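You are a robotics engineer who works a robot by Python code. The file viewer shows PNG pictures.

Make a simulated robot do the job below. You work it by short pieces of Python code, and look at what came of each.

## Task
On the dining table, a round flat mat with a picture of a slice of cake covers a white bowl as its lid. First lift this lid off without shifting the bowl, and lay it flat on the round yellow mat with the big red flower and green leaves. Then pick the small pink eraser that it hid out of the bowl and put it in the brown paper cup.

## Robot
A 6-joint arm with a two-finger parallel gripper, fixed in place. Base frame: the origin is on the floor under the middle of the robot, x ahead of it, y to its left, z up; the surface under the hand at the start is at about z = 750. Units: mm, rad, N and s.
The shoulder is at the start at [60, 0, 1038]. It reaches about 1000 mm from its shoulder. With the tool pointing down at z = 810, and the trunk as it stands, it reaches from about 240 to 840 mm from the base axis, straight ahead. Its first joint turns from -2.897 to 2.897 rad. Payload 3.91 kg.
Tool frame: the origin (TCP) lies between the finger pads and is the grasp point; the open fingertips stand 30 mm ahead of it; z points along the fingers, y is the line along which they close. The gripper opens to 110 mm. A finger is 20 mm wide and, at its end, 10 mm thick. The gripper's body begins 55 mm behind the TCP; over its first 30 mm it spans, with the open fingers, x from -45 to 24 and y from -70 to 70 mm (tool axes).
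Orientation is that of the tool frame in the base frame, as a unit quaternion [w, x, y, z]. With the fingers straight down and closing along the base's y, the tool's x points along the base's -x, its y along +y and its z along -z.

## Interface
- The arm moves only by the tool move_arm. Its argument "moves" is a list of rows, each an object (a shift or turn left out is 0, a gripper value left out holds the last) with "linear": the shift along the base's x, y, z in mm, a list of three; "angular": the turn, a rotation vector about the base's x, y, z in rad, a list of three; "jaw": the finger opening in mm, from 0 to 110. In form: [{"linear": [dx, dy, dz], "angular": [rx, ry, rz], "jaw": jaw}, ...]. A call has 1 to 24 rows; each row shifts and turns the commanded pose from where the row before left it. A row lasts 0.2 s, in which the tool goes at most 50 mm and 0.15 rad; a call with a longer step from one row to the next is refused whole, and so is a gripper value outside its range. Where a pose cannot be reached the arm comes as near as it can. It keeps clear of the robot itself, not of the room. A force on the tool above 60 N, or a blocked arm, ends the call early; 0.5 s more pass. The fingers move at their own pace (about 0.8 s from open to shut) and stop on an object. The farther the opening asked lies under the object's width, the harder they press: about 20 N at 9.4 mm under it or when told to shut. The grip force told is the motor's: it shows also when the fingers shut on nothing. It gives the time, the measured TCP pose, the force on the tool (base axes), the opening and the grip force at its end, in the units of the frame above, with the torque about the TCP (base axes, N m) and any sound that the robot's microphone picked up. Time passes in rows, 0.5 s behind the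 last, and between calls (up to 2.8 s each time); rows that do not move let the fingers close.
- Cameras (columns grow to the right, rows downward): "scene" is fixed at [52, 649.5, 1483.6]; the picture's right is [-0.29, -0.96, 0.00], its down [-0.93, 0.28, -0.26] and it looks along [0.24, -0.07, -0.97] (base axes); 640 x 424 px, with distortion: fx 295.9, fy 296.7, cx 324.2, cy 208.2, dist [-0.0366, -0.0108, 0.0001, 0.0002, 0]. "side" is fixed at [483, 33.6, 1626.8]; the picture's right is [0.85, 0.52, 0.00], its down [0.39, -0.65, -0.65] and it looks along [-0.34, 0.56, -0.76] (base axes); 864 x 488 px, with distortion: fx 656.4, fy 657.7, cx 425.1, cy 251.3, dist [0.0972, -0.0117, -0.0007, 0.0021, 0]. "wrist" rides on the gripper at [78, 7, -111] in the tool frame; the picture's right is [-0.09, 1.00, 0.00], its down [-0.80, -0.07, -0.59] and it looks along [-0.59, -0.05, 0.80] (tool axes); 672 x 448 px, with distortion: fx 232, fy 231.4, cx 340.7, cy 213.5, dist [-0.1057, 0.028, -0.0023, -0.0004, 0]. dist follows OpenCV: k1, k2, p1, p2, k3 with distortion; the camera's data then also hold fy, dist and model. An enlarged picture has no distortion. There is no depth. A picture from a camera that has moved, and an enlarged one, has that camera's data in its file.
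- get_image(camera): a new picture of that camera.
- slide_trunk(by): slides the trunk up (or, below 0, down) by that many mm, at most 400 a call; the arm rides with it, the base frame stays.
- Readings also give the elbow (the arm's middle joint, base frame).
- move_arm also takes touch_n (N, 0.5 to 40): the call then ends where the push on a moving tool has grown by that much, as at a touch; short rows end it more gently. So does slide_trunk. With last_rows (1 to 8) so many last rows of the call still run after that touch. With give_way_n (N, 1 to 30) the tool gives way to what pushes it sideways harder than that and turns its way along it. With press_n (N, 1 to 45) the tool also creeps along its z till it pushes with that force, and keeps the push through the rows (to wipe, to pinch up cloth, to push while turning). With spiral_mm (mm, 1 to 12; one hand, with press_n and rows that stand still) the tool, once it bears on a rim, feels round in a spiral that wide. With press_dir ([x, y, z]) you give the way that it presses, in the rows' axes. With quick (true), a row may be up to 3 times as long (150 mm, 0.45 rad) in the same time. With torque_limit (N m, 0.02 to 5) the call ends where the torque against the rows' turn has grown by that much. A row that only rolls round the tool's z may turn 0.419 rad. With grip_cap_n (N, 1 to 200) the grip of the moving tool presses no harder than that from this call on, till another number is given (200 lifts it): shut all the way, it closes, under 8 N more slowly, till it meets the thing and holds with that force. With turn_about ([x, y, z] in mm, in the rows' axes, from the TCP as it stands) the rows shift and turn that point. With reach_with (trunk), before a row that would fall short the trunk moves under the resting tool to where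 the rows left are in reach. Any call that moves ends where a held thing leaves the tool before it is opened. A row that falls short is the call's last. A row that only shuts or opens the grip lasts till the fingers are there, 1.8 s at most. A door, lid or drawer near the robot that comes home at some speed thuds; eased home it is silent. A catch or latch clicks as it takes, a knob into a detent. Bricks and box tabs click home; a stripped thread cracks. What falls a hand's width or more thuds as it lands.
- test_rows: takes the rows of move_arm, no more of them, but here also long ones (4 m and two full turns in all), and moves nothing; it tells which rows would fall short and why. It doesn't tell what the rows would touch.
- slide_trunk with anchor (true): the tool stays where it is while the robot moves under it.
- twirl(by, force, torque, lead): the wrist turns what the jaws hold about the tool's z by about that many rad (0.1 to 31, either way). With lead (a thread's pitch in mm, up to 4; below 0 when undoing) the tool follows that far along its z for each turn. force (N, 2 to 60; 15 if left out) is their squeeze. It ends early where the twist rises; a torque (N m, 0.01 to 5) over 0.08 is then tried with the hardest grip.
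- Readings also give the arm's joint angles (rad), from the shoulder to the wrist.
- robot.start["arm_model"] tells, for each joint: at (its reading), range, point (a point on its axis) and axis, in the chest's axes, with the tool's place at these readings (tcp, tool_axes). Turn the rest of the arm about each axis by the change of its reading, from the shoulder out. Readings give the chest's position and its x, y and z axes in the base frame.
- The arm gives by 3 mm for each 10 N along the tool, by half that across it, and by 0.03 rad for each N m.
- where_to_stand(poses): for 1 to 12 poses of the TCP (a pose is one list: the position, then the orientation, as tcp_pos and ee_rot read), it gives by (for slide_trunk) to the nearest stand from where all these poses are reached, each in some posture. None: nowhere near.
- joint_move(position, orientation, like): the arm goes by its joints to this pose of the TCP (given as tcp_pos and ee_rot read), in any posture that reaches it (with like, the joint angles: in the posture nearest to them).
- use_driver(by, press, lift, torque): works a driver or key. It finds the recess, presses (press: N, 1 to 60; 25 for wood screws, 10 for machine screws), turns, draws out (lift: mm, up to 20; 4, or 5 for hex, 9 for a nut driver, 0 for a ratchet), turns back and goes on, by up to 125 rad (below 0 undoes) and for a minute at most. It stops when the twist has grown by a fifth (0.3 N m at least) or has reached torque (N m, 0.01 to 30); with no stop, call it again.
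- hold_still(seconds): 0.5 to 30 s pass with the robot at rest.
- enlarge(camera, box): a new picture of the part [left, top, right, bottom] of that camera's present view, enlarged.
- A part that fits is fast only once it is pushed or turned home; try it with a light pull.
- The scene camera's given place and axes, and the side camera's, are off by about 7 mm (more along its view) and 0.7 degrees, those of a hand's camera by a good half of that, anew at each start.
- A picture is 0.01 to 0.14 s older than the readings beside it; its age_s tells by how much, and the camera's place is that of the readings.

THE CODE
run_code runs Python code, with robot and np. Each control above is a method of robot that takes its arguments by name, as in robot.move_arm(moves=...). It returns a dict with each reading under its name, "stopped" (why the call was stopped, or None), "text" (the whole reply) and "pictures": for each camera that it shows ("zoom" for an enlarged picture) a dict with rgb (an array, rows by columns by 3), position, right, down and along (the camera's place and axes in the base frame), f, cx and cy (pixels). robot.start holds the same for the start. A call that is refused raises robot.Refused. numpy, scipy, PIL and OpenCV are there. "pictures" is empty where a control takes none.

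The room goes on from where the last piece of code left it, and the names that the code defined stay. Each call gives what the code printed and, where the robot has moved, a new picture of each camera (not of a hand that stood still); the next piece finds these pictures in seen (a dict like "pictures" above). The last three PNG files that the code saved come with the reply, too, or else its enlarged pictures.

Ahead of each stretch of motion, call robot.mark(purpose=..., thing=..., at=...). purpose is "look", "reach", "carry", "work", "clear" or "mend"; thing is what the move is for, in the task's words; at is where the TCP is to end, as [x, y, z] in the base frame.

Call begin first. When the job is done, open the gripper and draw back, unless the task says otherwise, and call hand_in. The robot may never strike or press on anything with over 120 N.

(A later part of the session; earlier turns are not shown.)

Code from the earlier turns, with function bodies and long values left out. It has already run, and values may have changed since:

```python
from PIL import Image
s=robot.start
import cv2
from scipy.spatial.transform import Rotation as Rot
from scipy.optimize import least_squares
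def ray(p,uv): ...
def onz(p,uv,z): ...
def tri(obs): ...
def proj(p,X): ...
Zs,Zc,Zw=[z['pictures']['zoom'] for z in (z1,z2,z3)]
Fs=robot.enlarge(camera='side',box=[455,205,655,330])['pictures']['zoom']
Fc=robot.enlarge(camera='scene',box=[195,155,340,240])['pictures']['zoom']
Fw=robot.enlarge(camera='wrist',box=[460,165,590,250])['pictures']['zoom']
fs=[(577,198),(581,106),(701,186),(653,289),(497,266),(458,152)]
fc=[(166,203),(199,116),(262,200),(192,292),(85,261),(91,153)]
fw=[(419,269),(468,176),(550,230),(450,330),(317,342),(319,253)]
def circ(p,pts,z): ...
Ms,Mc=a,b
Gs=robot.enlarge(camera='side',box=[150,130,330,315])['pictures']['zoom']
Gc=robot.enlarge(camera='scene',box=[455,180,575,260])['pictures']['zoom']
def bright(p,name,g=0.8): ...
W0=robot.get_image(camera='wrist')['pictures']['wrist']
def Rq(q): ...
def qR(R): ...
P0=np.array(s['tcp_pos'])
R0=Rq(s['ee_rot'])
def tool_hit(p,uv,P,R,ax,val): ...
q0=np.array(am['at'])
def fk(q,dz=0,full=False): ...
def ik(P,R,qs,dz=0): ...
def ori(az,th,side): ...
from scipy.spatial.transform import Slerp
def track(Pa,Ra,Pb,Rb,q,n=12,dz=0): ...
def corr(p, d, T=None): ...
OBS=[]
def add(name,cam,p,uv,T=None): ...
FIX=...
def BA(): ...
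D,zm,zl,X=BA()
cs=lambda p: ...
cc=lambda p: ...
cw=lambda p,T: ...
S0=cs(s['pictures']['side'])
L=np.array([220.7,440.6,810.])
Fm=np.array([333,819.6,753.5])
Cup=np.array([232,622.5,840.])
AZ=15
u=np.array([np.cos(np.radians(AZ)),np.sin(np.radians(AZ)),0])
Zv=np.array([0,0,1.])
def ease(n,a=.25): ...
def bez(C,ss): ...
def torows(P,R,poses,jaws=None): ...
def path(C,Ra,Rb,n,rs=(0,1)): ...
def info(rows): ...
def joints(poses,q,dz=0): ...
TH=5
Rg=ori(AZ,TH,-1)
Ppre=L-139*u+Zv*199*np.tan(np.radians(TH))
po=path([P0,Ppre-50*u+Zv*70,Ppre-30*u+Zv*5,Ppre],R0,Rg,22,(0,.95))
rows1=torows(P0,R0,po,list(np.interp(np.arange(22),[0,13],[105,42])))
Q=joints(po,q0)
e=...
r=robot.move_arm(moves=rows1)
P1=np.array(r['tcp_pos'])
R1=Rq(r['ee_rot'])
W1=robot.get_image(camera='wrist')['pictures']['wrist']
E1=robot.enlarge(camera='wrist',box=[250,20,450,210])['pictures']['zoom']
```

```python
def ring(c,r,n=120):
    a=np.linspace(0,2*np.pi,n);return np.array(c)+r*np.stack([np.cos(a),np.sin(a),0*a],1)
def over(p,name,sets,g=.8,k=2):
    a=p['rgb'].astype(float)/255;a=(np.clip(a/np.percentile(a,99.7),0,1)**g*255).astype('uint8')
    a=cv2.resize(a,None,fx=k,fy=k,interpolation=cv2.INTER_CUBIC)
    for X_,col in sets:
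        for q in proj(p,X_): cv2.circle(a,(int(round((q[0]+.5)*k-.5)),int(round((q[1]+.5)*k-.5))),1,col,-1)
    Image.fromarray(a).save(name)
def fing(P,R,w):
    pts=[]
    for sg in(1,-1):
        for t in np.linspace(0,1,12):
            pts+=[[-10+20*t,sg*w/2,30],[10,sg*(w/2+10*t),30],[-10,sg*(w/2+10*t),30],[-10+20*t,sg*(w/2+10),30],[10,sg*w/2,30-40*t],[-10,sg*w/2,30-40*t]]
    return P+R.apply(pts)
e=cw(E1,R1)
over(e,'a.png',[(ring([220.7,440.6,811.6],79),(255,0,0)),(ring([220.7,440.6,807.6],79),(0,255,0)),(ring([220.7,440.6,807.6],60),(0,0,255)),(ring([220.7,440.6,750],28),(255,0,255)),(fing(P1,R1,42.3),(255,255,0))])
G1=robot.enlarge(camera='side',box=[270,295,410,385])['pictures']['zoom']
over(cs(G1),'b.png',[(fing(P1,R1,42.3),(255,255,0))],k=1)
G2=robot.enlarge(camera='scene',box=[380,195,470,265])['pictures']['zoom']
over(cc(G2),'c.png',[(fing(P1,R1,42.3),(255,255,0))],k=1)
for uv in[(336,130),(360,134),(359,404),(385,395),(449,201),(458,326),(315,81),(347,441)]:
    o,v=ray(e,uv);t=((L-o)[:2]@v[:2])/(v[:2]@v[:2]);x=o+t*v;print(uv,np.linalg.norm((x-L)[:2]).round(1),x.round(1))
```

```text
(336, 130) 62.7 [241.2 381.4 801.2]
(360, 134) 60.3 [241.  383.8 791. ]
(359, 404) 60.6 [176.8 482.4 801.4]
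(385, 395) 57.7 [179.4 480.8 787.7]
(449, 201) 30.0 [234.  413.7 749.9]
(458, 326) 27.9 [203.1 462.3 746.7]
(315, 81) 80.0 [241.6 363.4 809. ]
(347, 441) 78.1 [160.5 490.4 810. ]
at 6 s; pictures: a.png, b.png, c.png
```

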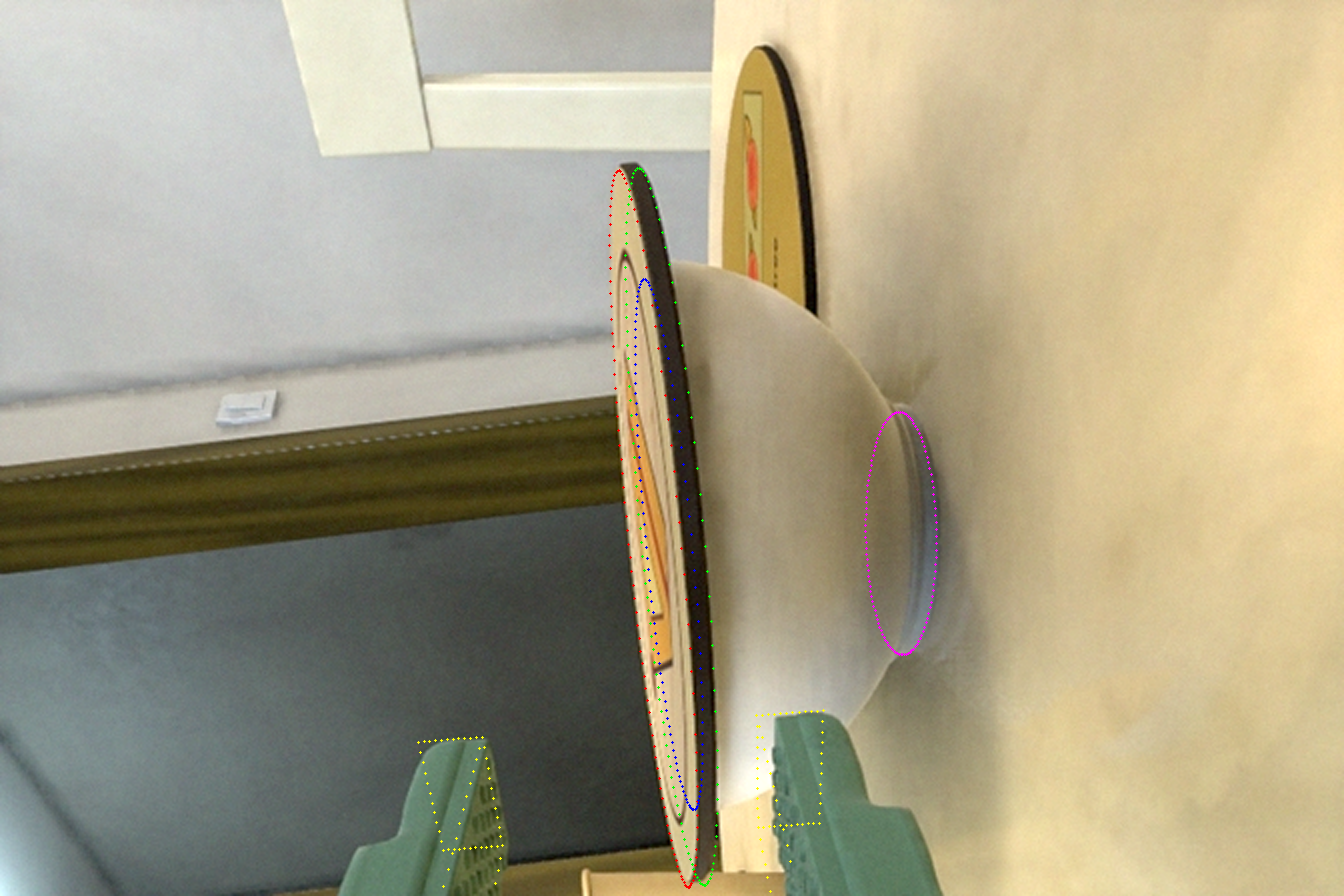

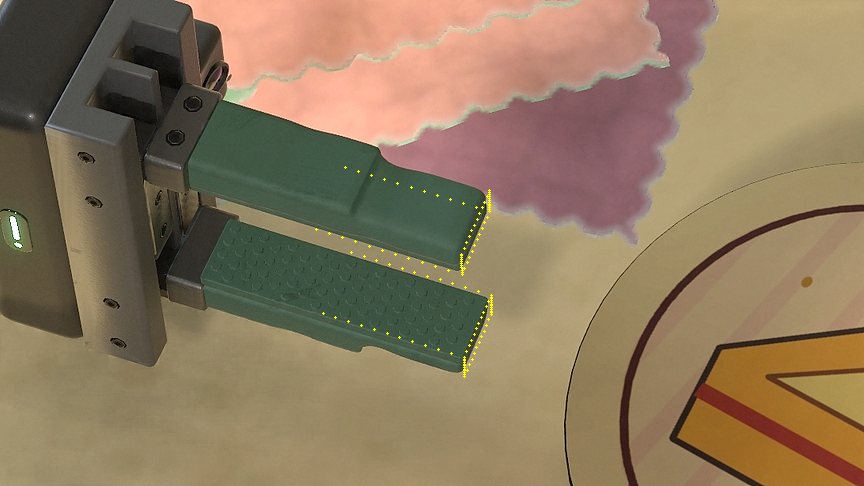

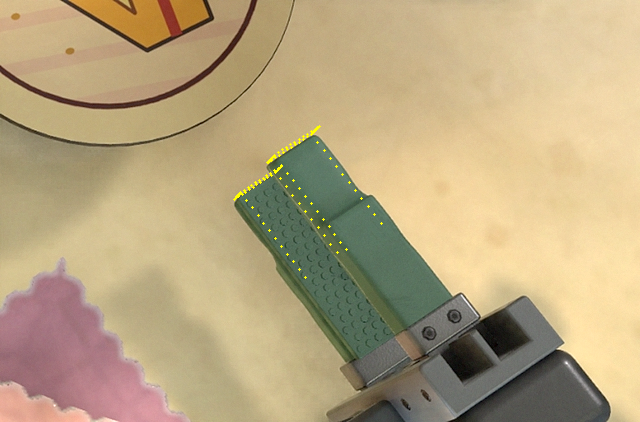

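```python
print(np.degrees((R1*Rg.inv()).as_rotvec()),R1.as_matrix().round(3))
L=np.array([221,440.3,809.5])
Pg=L-95*u+Zv*(157*np.tan(np.radians(TH))+0.5)
def state(r): return np.array(r['tcp_pos']),Rq(r['ee_rot'])
rows=torows(P1,R1,path([P1,Pg],R1,Rg,7))
robot.mark(purpose='reach',thing='round mat with the slice of cake (lid)',at=[float(x) for x in Pg])
r=robot.move_arm(moves=rows);print(Pg,r['text'])
P2,R2=state(r)
E2=robot.enlarge(camera='wrist',box=[260,40,460,250])['pictures']['zoom']
over(cw(E2,R2),'a.png',[(ring(L+[0,0,2],79),(255,0,0)),(ring(L-[0,0,2],62.5),(0,0,255)),(ring([*L[:2],749],29),(255,0,255))])
G1=robot.enlarge(camera='side',box=[320,315,440,395])['pictures']['zoom'];bright(G1,'b.png')
G2=robot.enlarge(camera='scene',box=[370,185,450,245])['pictures']['zoom'];bright(G2,'c.png')
```

```text
[0.31708749 0.01583344 0.17573957] [[ 0.262 -0.084  0.961]
 [-0.965 -0.017  0.261]
 [-0.005 -0.996 -0.086]]
[129.2370465  415.71219072 823.73572017] t: 7.2
tcp_pos: [127.7, 414.5, 822.7]
ee_rot: [-0.534, 0.587, -0.448, 0.412]
contact_force: [0.2, -0.1, 0.4]
torque: [0.03, -0.03, 0.02]
opening: 42.3
finger_force: 0.0
joint angles: [-1.929, 1.297, 0.0, 1.936, -1.487, 1.471, 1.66]
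elbow: [-81.0, 374.0, 1205.0]
joints allow a turn about the tool's z of: [1.222, -4.538]
trunk travel left (down, up): [-453.0, 87.0]
chest position: [-1.0, 1.7, 1037.6]
chest axes: [[1.0, 0.0, 0.001], [0.0, 1.0, -0.0019], [-0.001, 0.0019, 1.0]]
at 7 s; pictures: scene, wrist, side, a.png, b.png, c.png
```

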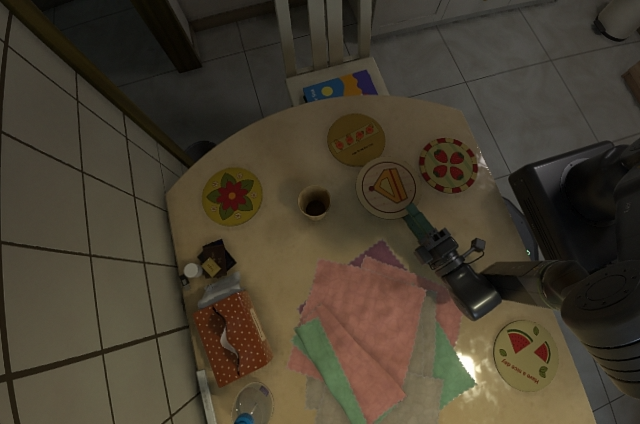

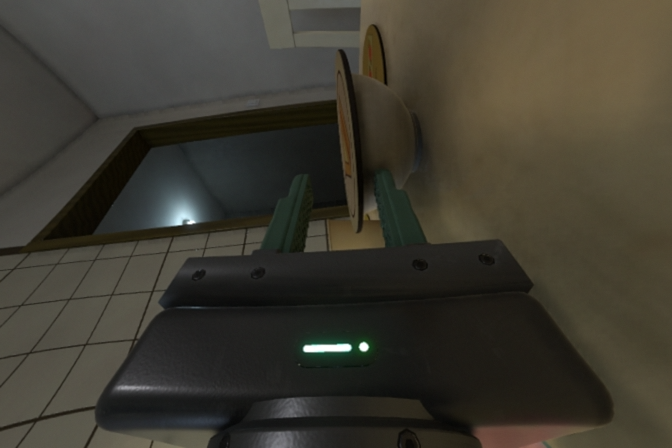

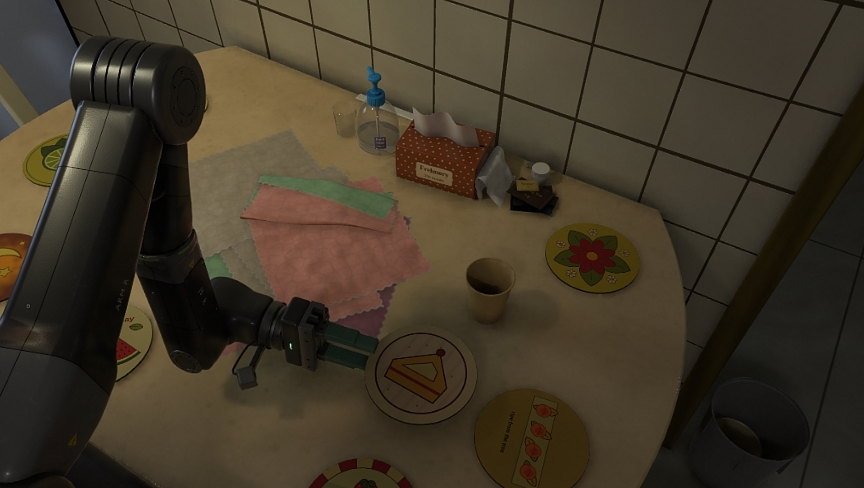

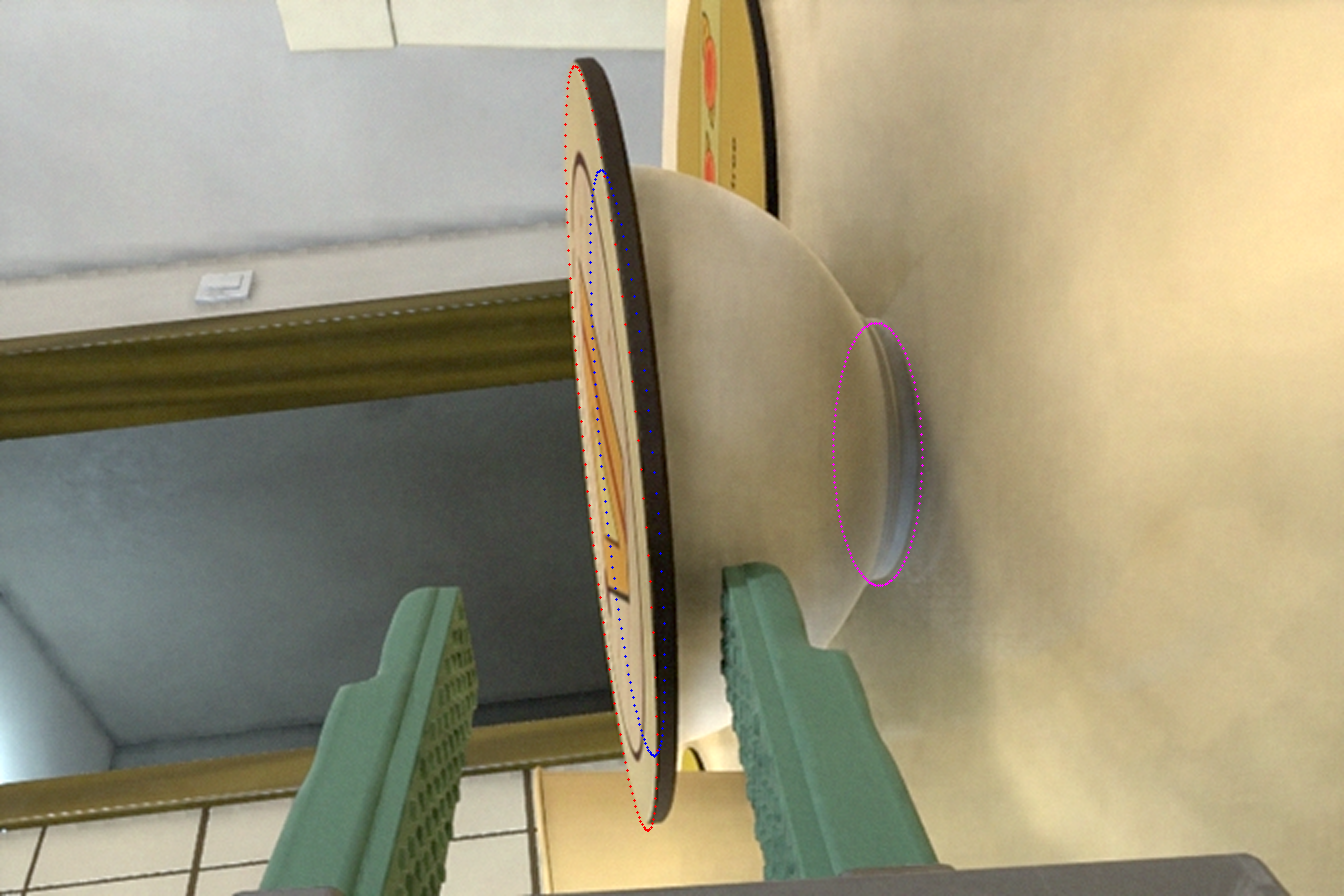

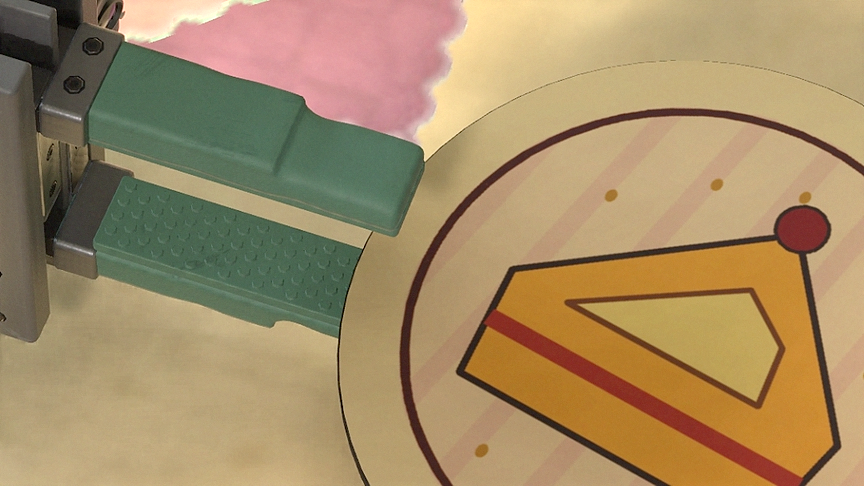

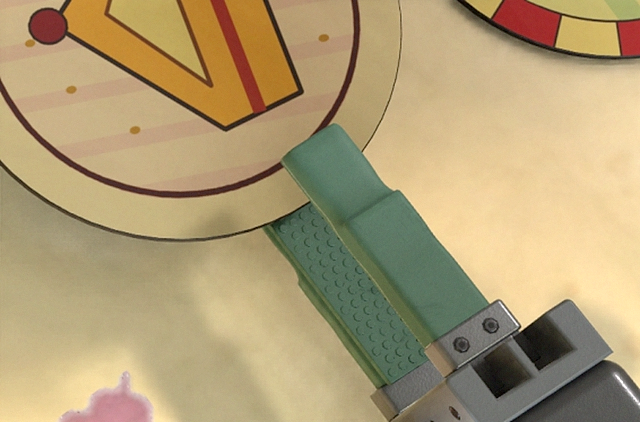

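```python
tgt=P2+2.0*u+Zv*1.2
robot.mark(purpose='reach',thing='round mat with the slice of cake (lid)',at=[float(x) for x in tgt])
st=[float(x) for x in (tgt-P2)/2]
rows=[{'linear':st,'jaw':35},{'linear':st,'jaw':28},{'jaw':21},{'jaw':14},{'jaw':0},{}]
r=robot.move_arm(moves=rows);print(r['text'])
P3,R3=state(r)
E3=robot.enlarge(camera='wrist',box=[260,40,460,250])['pictures']['zoom']
over(cw(E3,R3),'a.png',[(ring(L+[0,0,2],79),(255,0,0)),(ring(L-[0,0,2],62.5),(0,0,255)),(ring([*L[:2],749],29),(255,0,255))])
G1=robot.enlarge(camera='side',box=[320,310,490,430])['pictures']['zoom'];bright(G1,'b.png')
G2=robot.enlarge(camera='scene',box=[345,150,450,240])['pictures']['zoom'];bright(G2,'c.png')
```

```text
t: 8.7
tcp_pos: [129.9, 416.4, 824.2]
ee_rot: [-0.532, 0.586, -0.448, 0.416]
contact_force: [0.4, -0.2, 0.1]
mean force: [-0.24, 0.1, -0.13]
torque: [-0.01, -0.06, 0.01]
opening: 2.9
finger_force: 20.1
joint angles: [-1.922, 1.295, 0.0, 1.93, -1.484, 1.475, 1.648]
elbow: [-76.3, 378.4, 1203.8]
joints allow a turn about the tool's z of: [1.222, -4.538]
trunk travel left (down, up): [-453.0, 87.0]
chest position: [-1.0, 1.8, 1037.6]
chest axes: [[1.0, 0.0, 0.0011], [0.0, 1.0, -0.0019], [-0.0011, 0.0019, 1.0]]
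at 9 s; pictures: scene, wrist, side, a.png, b.png, c.png
```

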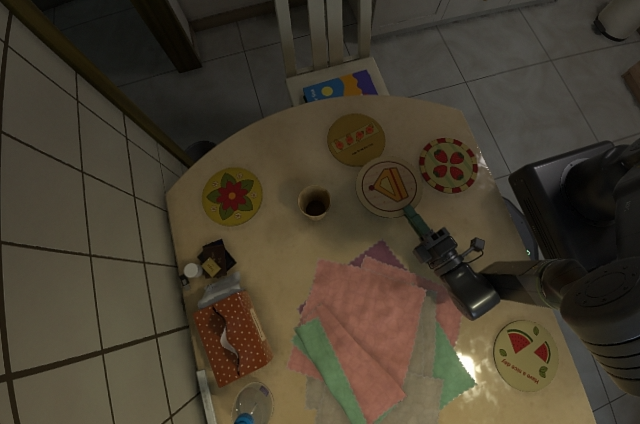

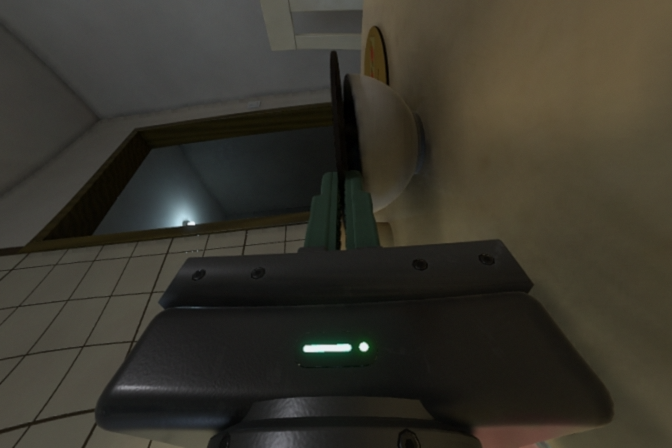

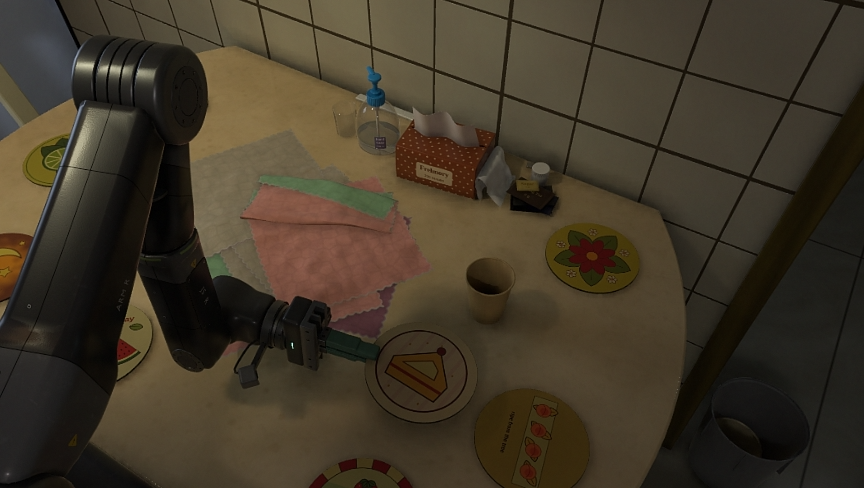

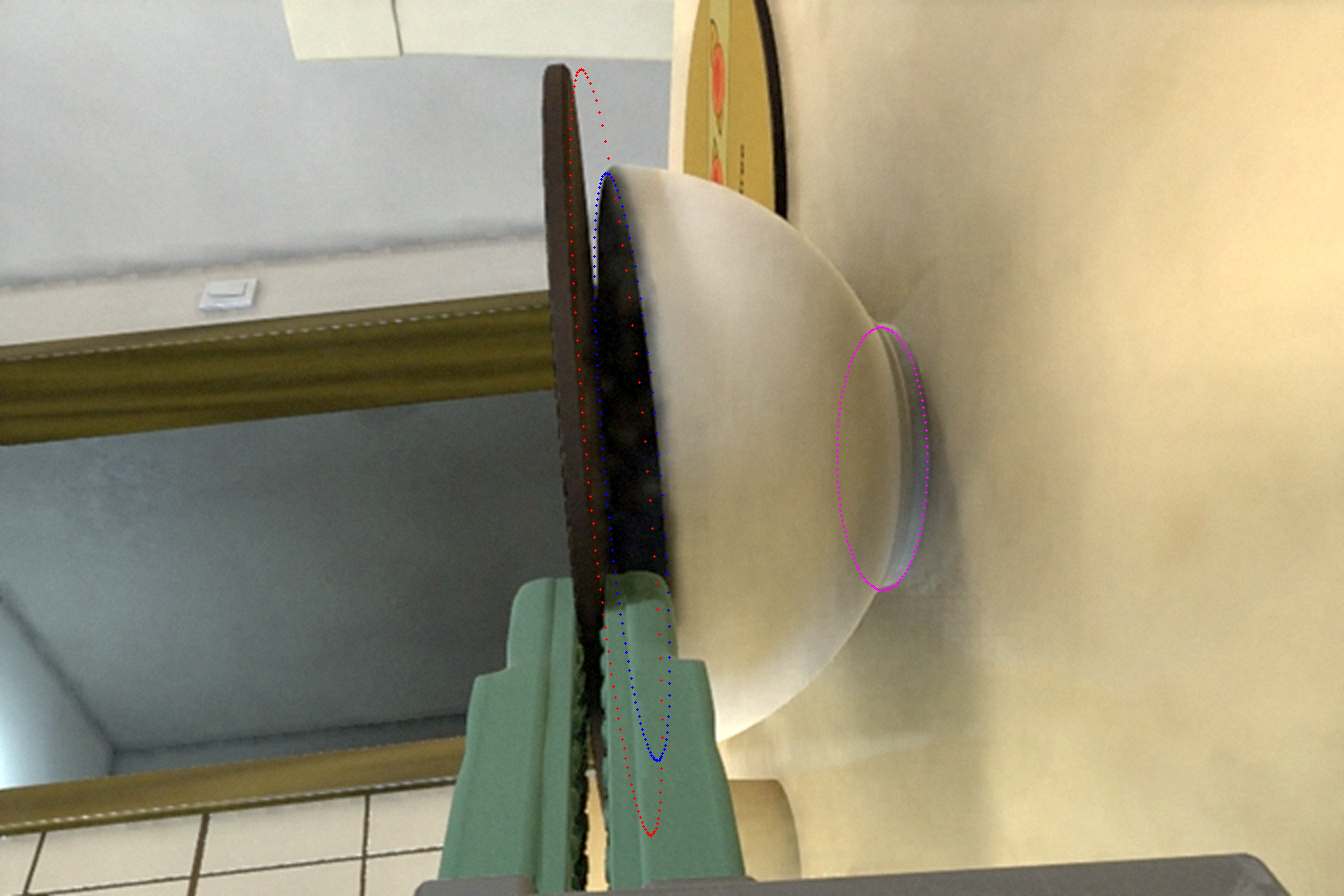

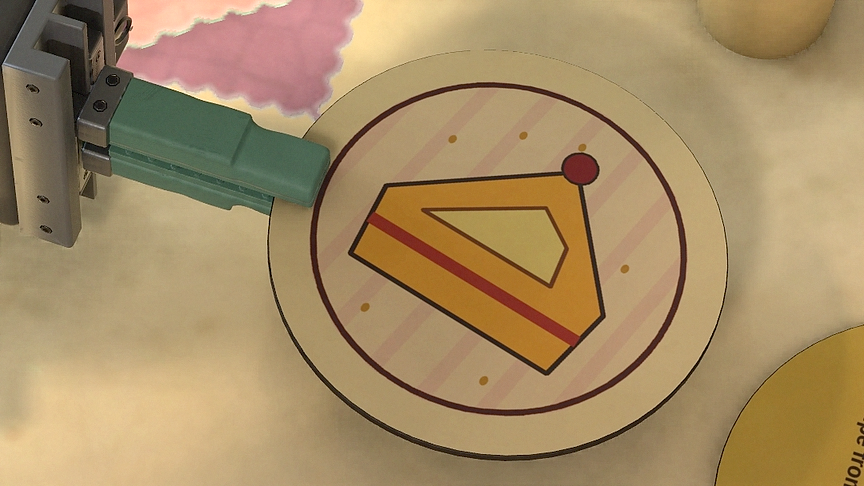

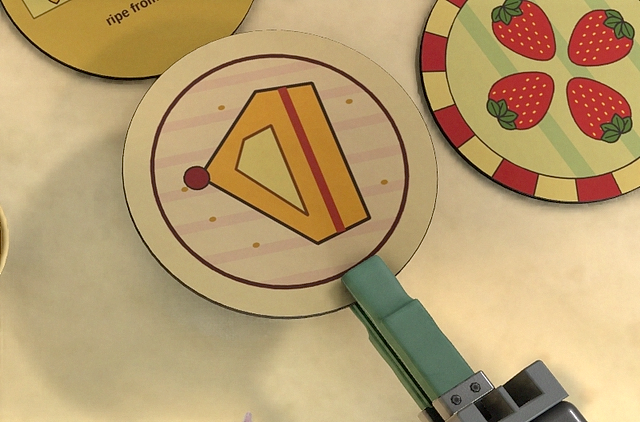

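```python
Pl=P3+[3,12,75];Rl=ori(AZ,6,-1)
robot.mark(purpose='carry',thing='round mat with the slice of cake (lid)',at=[float(x) for x in Pl])
rows=torows(P3,R3,path([P3,P3+[0,0,50],Pl],R3,Rl,7,(.3,1)))
r=robot.move_arm(moves=rows);print(r['text'])
P4,R4=state(r)
def lidring(P,R,c=(0,0,94.5),y=0):
    a=np.linspace(0,2*np.pi,120);return P+R.apply(np.array(c)+np.stack([79*np.cos(a),0*a+y,79*np.sin(a)],1))
E4=robot.enlarge(camera='wrist',box=[300,40,520,250])['pictures']['zoom']
over(cw(E4,R4),'a.png',[(lidring(P4,R4,y=-2),(255,0,0)),(ring(L-[0,0,2],62.5),(0,0,255)),(ring([*L[:2],749],29),(255,0,255))])
G1=robot.enlarge(camera='side',box=[320,270,490,430])['pictures']['zoom'];over(cs(G1),'b.png',[(lidring(P4,R4,y=-2),(255,0,0))],k=1)
G2=robot.enlarge(camera='scene',box=[340,135,450,240])['pictures']['zoom'];over(cc(G2),'c.png',[(lidring(P4,R4,y=-2),(255,0,0))],k=1)
```

```text
t: 10.6
tcp_pos: [134.1, 427.3, 898.5]
ee_rot: [-0.533, 0.59, -0.452, 0.406]
contact_force: [0.0, 0.4, -0.7]
torque: [-0.03, 0.01, -0.03]
opening: 2.9
finger_force: 19.8
joint angles: [-1.897, 1.094, 0.0, 1.995, -1.504, 1.47, 1.525]
elbow: [-55.6, 343.5, 1281.9]
joints allow a turn about the tool's z of: [1.396, -4.538]
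trunk travel left (down, up): [-453.0, 87.0]
chest position: [-0.9, 1.7, 1037.6]
chest axes: [[1.0, 0.0, 0.0009], [0.0, 1.0, -0.0018], [-0.0009, 0.0018, 1.0]]
at 11 s; pictures: scene, wrist, side, a.png, b.png, c.png
```

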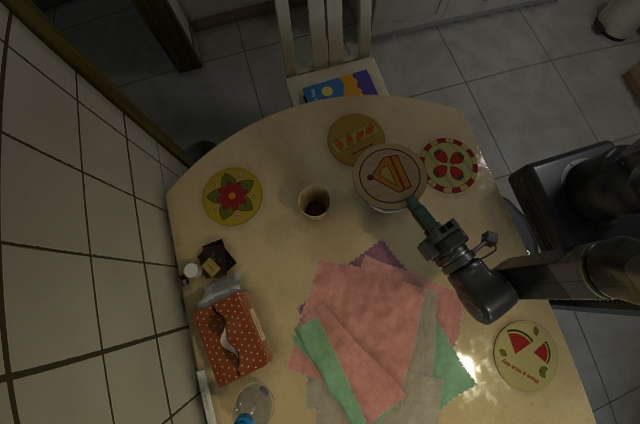

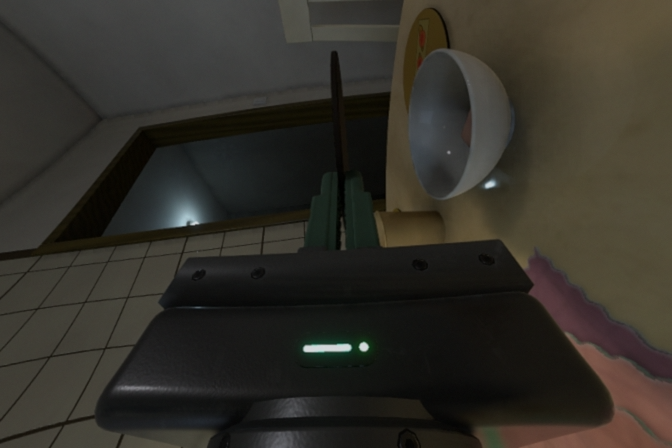

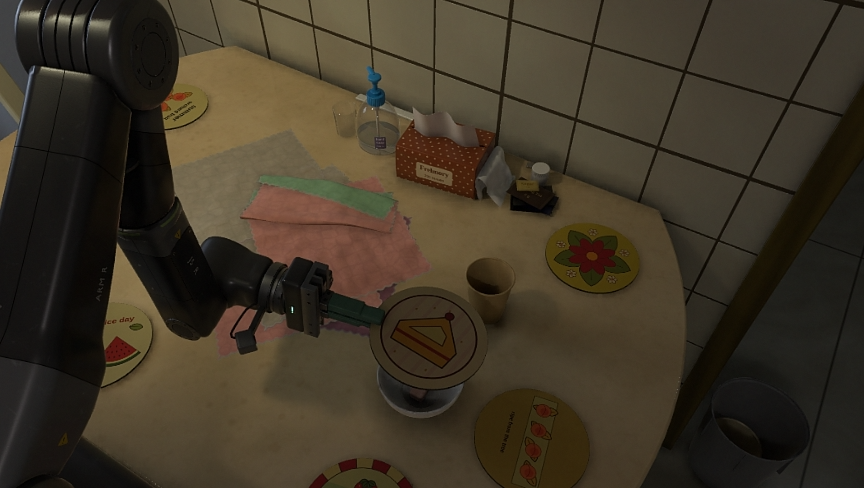

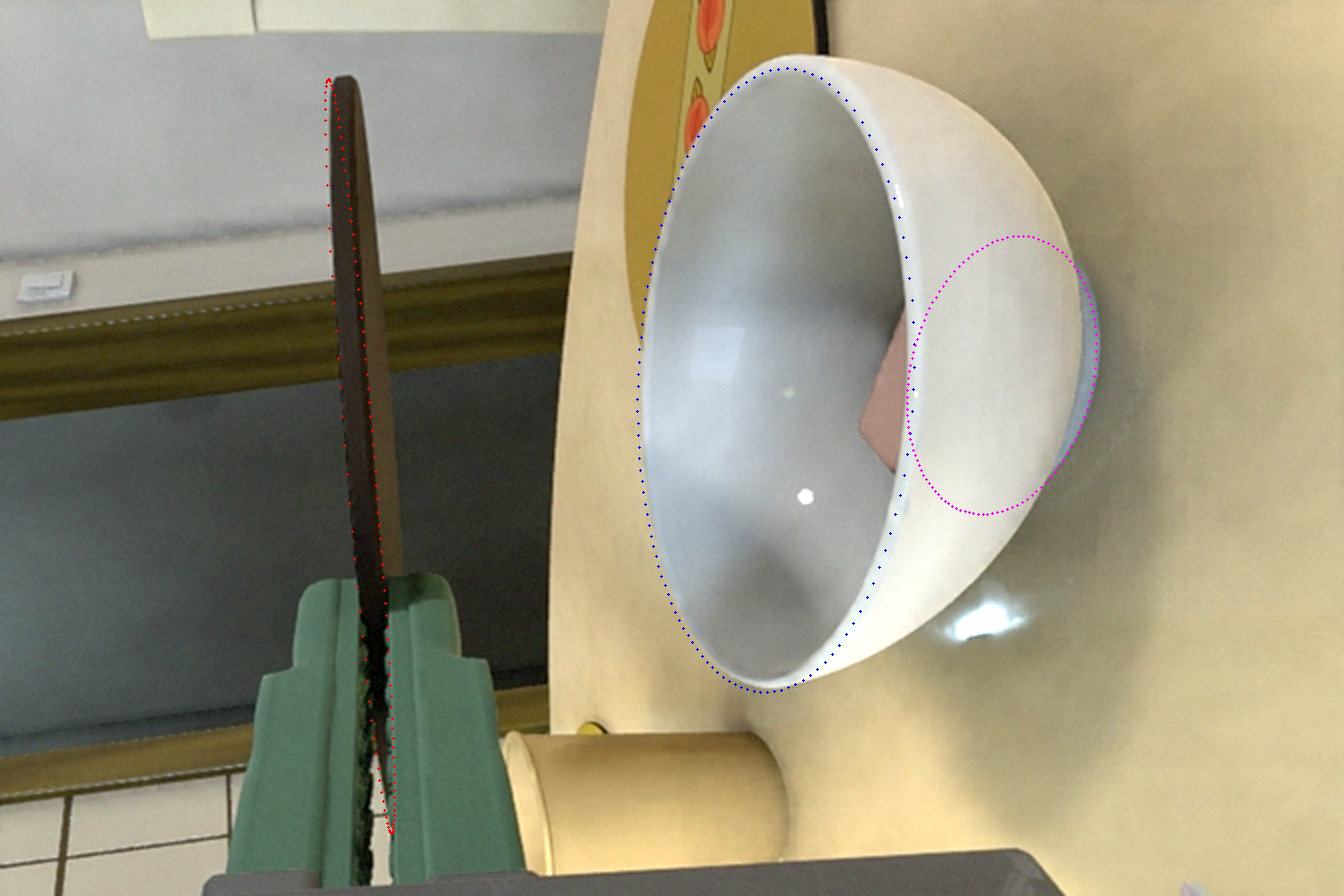

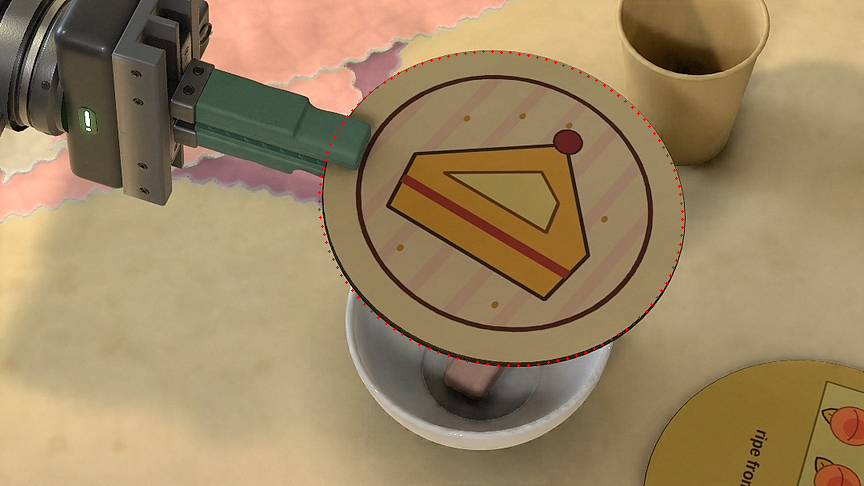

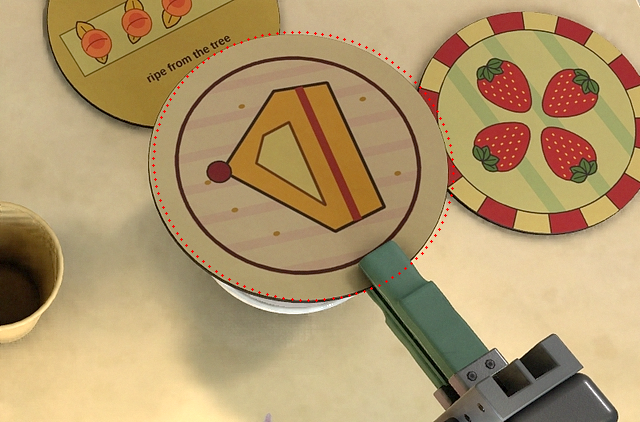

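```python
Rp=ori(AZ,18,-1);far=np.array([0,2.5,173.5])
Pp=Fm+78.5*u-Rp.apply(far);Ph=Pp+Zv*12
po=path([P4,[155,560,935],[238,800,935],Ph],R4,Rp,18,(.2,.95))
def clear_cup(pts):
    d=np.hypot(*(pts[:,:2]-Cup[:2]).T)-39;h=pts[:,2]-841
    return np.hypot(np.maximum(d,0),np.maximum(h,0)).min()
import itertools
cam=np.array([[90+a,7+b,-122+c] for a,b,c in itertools.product((-25,25),repeat=3)])
body=np.array(list(itertools.product((-45,24),(-57,57),(-55,-110))))
cl=np.array([[clear_cup(lidring(p,q,y=2)),clear_cup(p+q.apply(cam)),clear_cup(p+q.apply(body))] for p,q in po]);print(cl.min(0),Pp)
rows=torows(P4,R4,po);print(info(rows));t=robot.test_rows(moves=rows)['text'];print(t)
if cl.min()>18 and 'every row' in t:
    robot.mark(purpose='carry',thing='round mat with the slice of cake (lid)',at=[float(x) for x in Ph])
    r=robot.move_arm(moves=rows);print(r['text'])
    P5,R5=state(r)
    E5=robot.enlarge(camera='wrist',box=[290,30,500,250])['pictures']['zoom']
    over(cw(E5,R5),'a.png',[(lidring(P5,R5,y=-2),(255,0,0)),(ring(Fm,79),(0,0,255))])
    G1=robot.enlarge(camera='side',box=[490,180,660,305])['pictures']['zoom'];over(cs(G1),'b.png',[(lidring(P5,R5,y=-2),(255,0,0)),(ring(Fm,79),(0,0,255))],k=1)
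    G2=robot.enlarge(camera='scene',box=[185,150,295,260])['pictures']['zoom'];over(cc(G2),'c.png',[(lidring(P5,R5,y=-2),(255,0,0)),(ring(Fm,79),(0,0,255))],k=1)
```

```text
[54.22401829 24.00623017 57.35647263] [250.18561219 797.40995167 809.49208981]
(np.float64(32.1), np.float64(0.021))
every row is in reach
t: 14.7
tcp_pos: [250.4, 799.4, 820.8]
ee_rot: [-0.465, 0.643, -0.494, 0.354]
contact_force: [-0.2, 1.0, -1.1]
torque: [0.01, 0.05, 0.01]
opening: 2.9
finger_force: 19.9
joint angles: [-1.581, 1.627, 0.0, 0.499, -1.417, 1.194, 0.492]
elbow: [53.5, 431.1, 1063.5]
joints allow a turn about the tool's z of: [2.443, -3.491]
trunk travel left (down, up): [-453.0, 87.0]
chest position: [-1.1, 2.4, 1038.9]
chest axes: [[1.0, 0.0, 0.0004], [0.0, 1.0, -0.0029], [-0.0004, 0.0029, 1.0]]
at 15 s; pictures: scene, wrist, side, a.png, b.png, c.png
```

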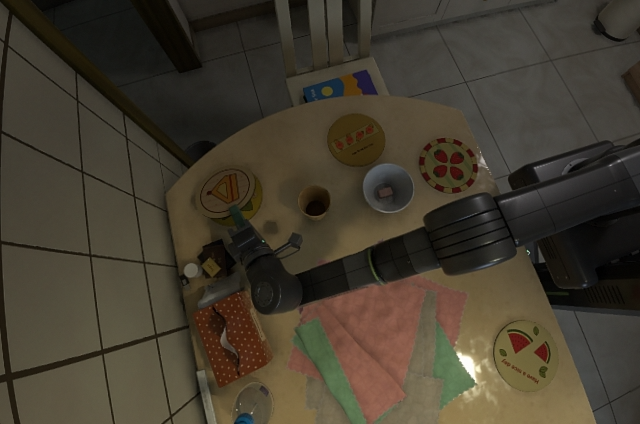

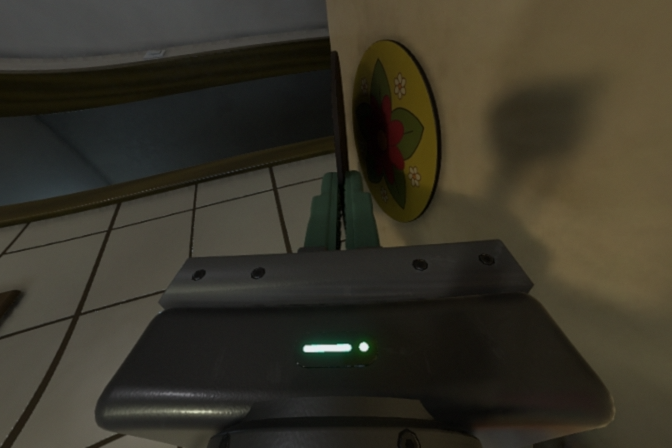

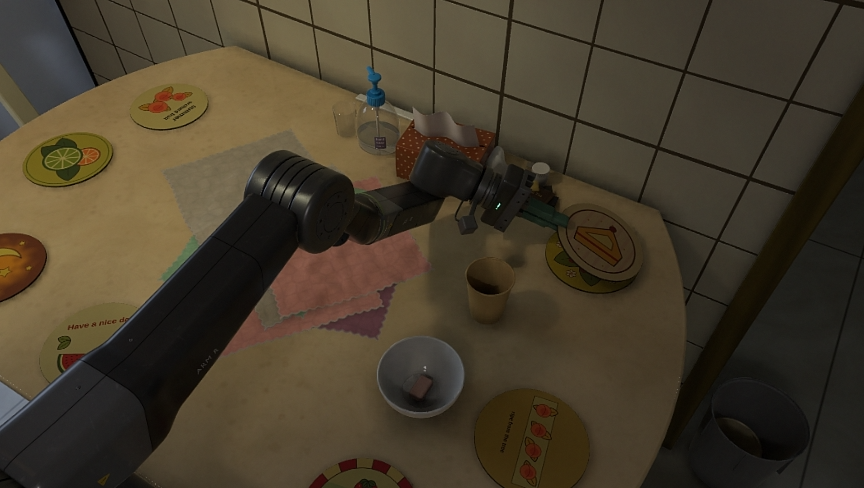

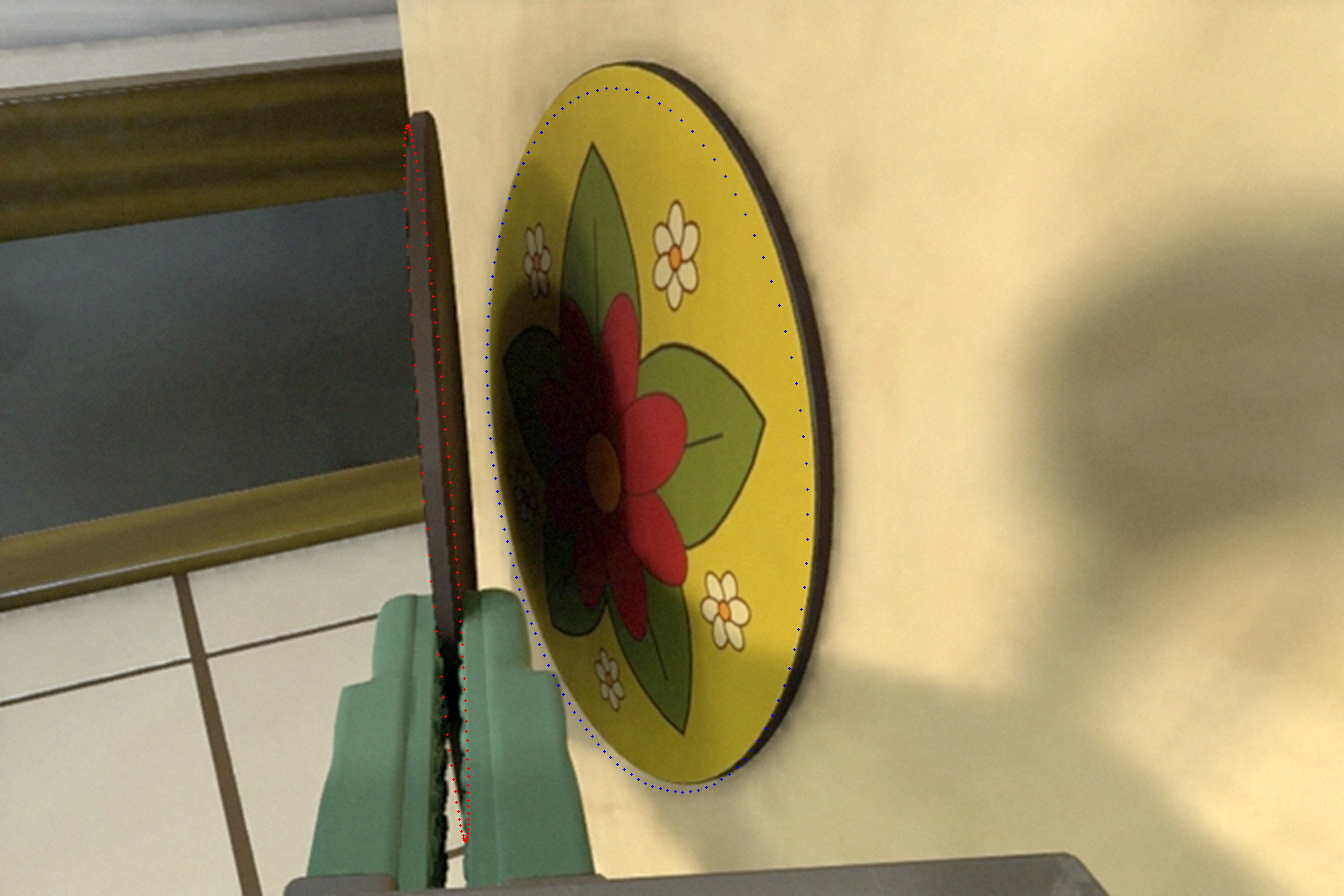

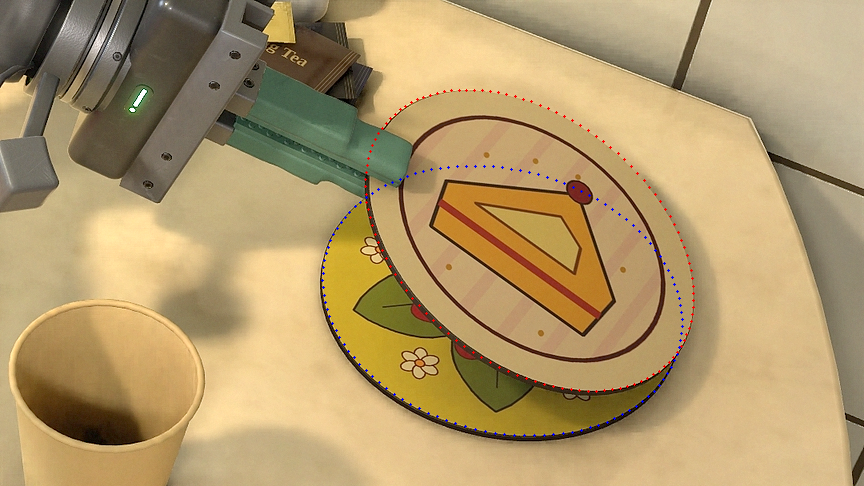

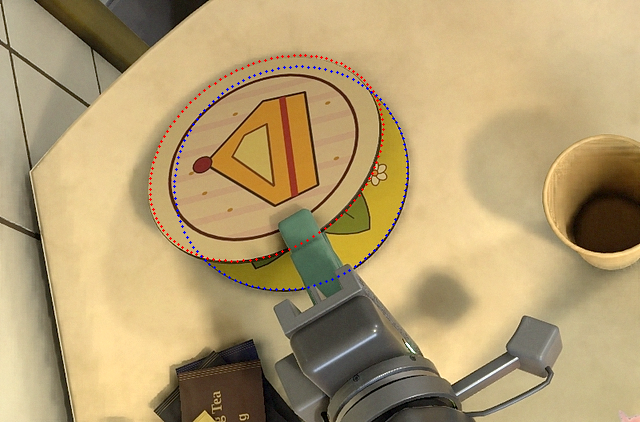

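```python
for z in (751,752,753,754): print(z,circ(cw(E5,R5),np.array([(630,64),(817,480),(685,783),(490,380),(765,220),(770,735)])/2,z))
print('far',P5+R5.apply(far),'target',Fm+78.5*u)
Es=robot.enlarge(camera='side',box=[370,330,472,422])['pictures']['zoom'];bright(Es,'a.png')
Ec=robot.enlarge(camera='scene',box=[358,160,418,216])['pictures']['zoom'];bright(Ec,'b.png')
```

```text
751 (array([335.1, 818.6,  80.3]), np.float64(1.1))
752 (array([333.5, 817.3,  79.5]), np.float64(1.1))
753 (array([331.8, 816.1,  78.7]), np.float64(1.1))
754 (array([330.1, 814.8,  77.9]), np.float64(1.1))
far [408.48301686 842.31483205 763.55860788] target [408.82517736 839.91729504 753.5       ]
at 15 s; pictures: a.png, b.png
```

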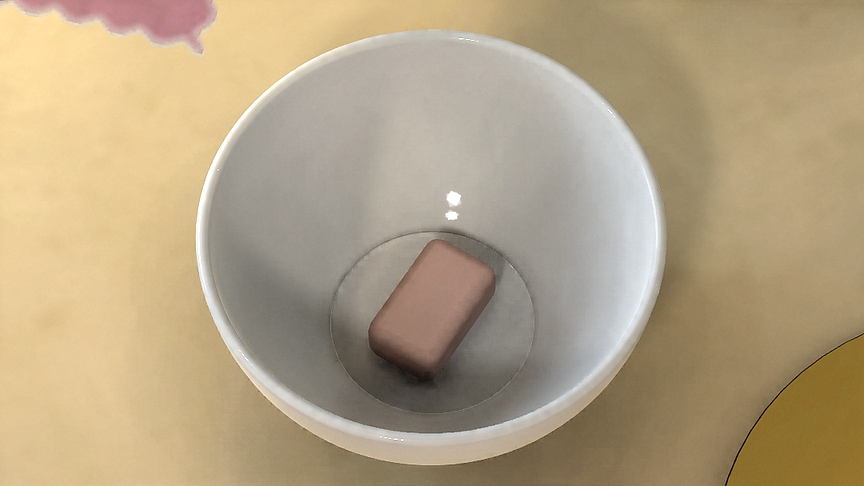

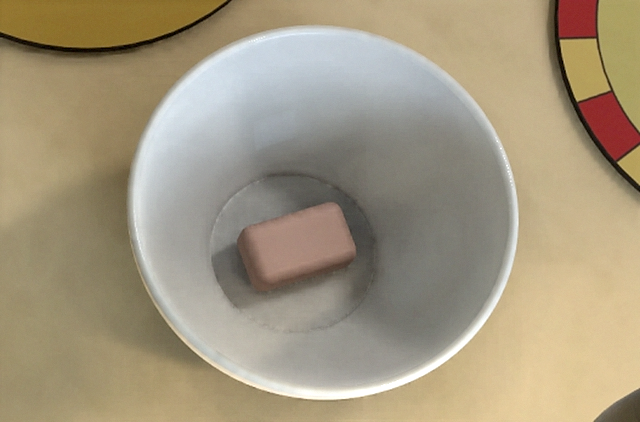

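```python
Fm=np.array([333,819.3,753.])
Ft=Fm+78.0*u
Pp=Ft-R5.apply(far)
th5=np.degrees(np.arcsin(-R5.apply([0,0,1])[2]));print(th5)
po=path([P5,Pp],R5,R5,4);jw=[None]*4
po+=[(Pp,R5)]*3;jw+=[12,21,30]
w=30;Ct=np.array([0,w/2,15.5])
C0=Pp+R5.apply(Ct);h0=C0[2]-753;h1=20.0
Rr=ori(AZ,40,-1);sl=Slerp([0,1],Rot.concatenate([R5,Rr]))
for s_ in ease(8):
    h=h0+(h1-h0)*s_;C=C0.copy();C[2]=753+h;C-=u*(np.sqrt(158**2-h**2)-np.sqrt(158**2-h0**2))
    R=sl(min(s_,1));po.append((C-R.apply(Ct),R));jw.append(None)
low=np.array([[0,w/2+10,30],[0,w/2+15,2],[0,57,-55]])
for p,q in po[3:]: print(p.round(1),(p+q.apply(low))[:,2].round(1),round(clear_cup(p+q.apply(cam))))
rows=torows(P5,R5,po,jw);t=robot.test_rows(moves=rows)['text'];print(t,info(rows))
if 'every row' in t:
    robot.mark(purpose='carry',thing='round mat with the slice of cake (lid)',at=[float(x) for x in po[-1][0]])
    r=robot.move_arm(moves=rows);print(r['text'])
    P6,R6=state(r)
    E6=robot.enlarge(camera='wrist',box=[230,40,450,260])['pictures']['zoom'];bright(E6,'a.png')
    G1=robot.enlarge(camera='side',box=[490,190,660,305])['pictures']['zoom'];over(cs(G1),'b.png',[(ring(Fm,79),(0,0,255))],k=1)
    G2=robot.enlarge(camera='scene',box=[185,150,295,260])['pictures']['zoom'];over(cc(G2),'c.png',[(ring(Fm,79),(0,0,255))],k=1)
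```

```text
18.436414222150663
[250.3 796.6 810.2] [777.  781.1 773.6] 22
[250.3 796.6 810.2] [777.  781.1 773.6] 22
[250.3 796.6 810.2] [777.  781.1 773.6] 22
[250.3 796.6 810.2] [777.  781.1 773.6] 22
[250.4 796.6 809.6] [776.1 780.7 774.1] 22
[250.7 796.7 807.8] [773.4 779.3 775.6] 23
[251.3 796.9 805.3] [769.8 777.4 777.7] 22
[252.  797.1 802.7] [766.2 775.6 779.8] 21
[252.7 797.3 800. ] [762.8 773.7 781.9] 20
[253.5 797.5 797.3] [759.4 772.  784.1] 18
[254.2 797.7 795.2] [756.8 770.6 785.6] 17
[254.4 797.8 794.5] [756.  770.2 786.1] 17
every row is in reach (np.float64(3.6), np.float64(0.063))
t: 19.4
tcp_pos: [253.3, 795.5, 795.9]
ee_rot: [-0.335, 0.719, -0.55, 0.26]
contact_force: [0.1, -0.1, -0.9]
torque: [0.01, -0.02, -0.02]
opening: 30.5
finger_force: 0.5
joint angles: [-1.564, 1.573, 0.0, 0.464, -0.997, 1.082, 0.22]
elbow: [62.5, 429.6, 1088.2]
joints allow a turn about the tool's z of: [2.793, -3.142]
trunk travel left (down, up): [-453.0, 87.0]
chest position: [-1.1, 2.4, 1038.9]
chest axes: [[1.0, 0.0, 0.0004], [0.0, 1.0, -0.0029], [-0.0004, 0.0029, 1.0]]
at 19 s; pictures: scene, wrist, side, a.png, b.png, c.png
```

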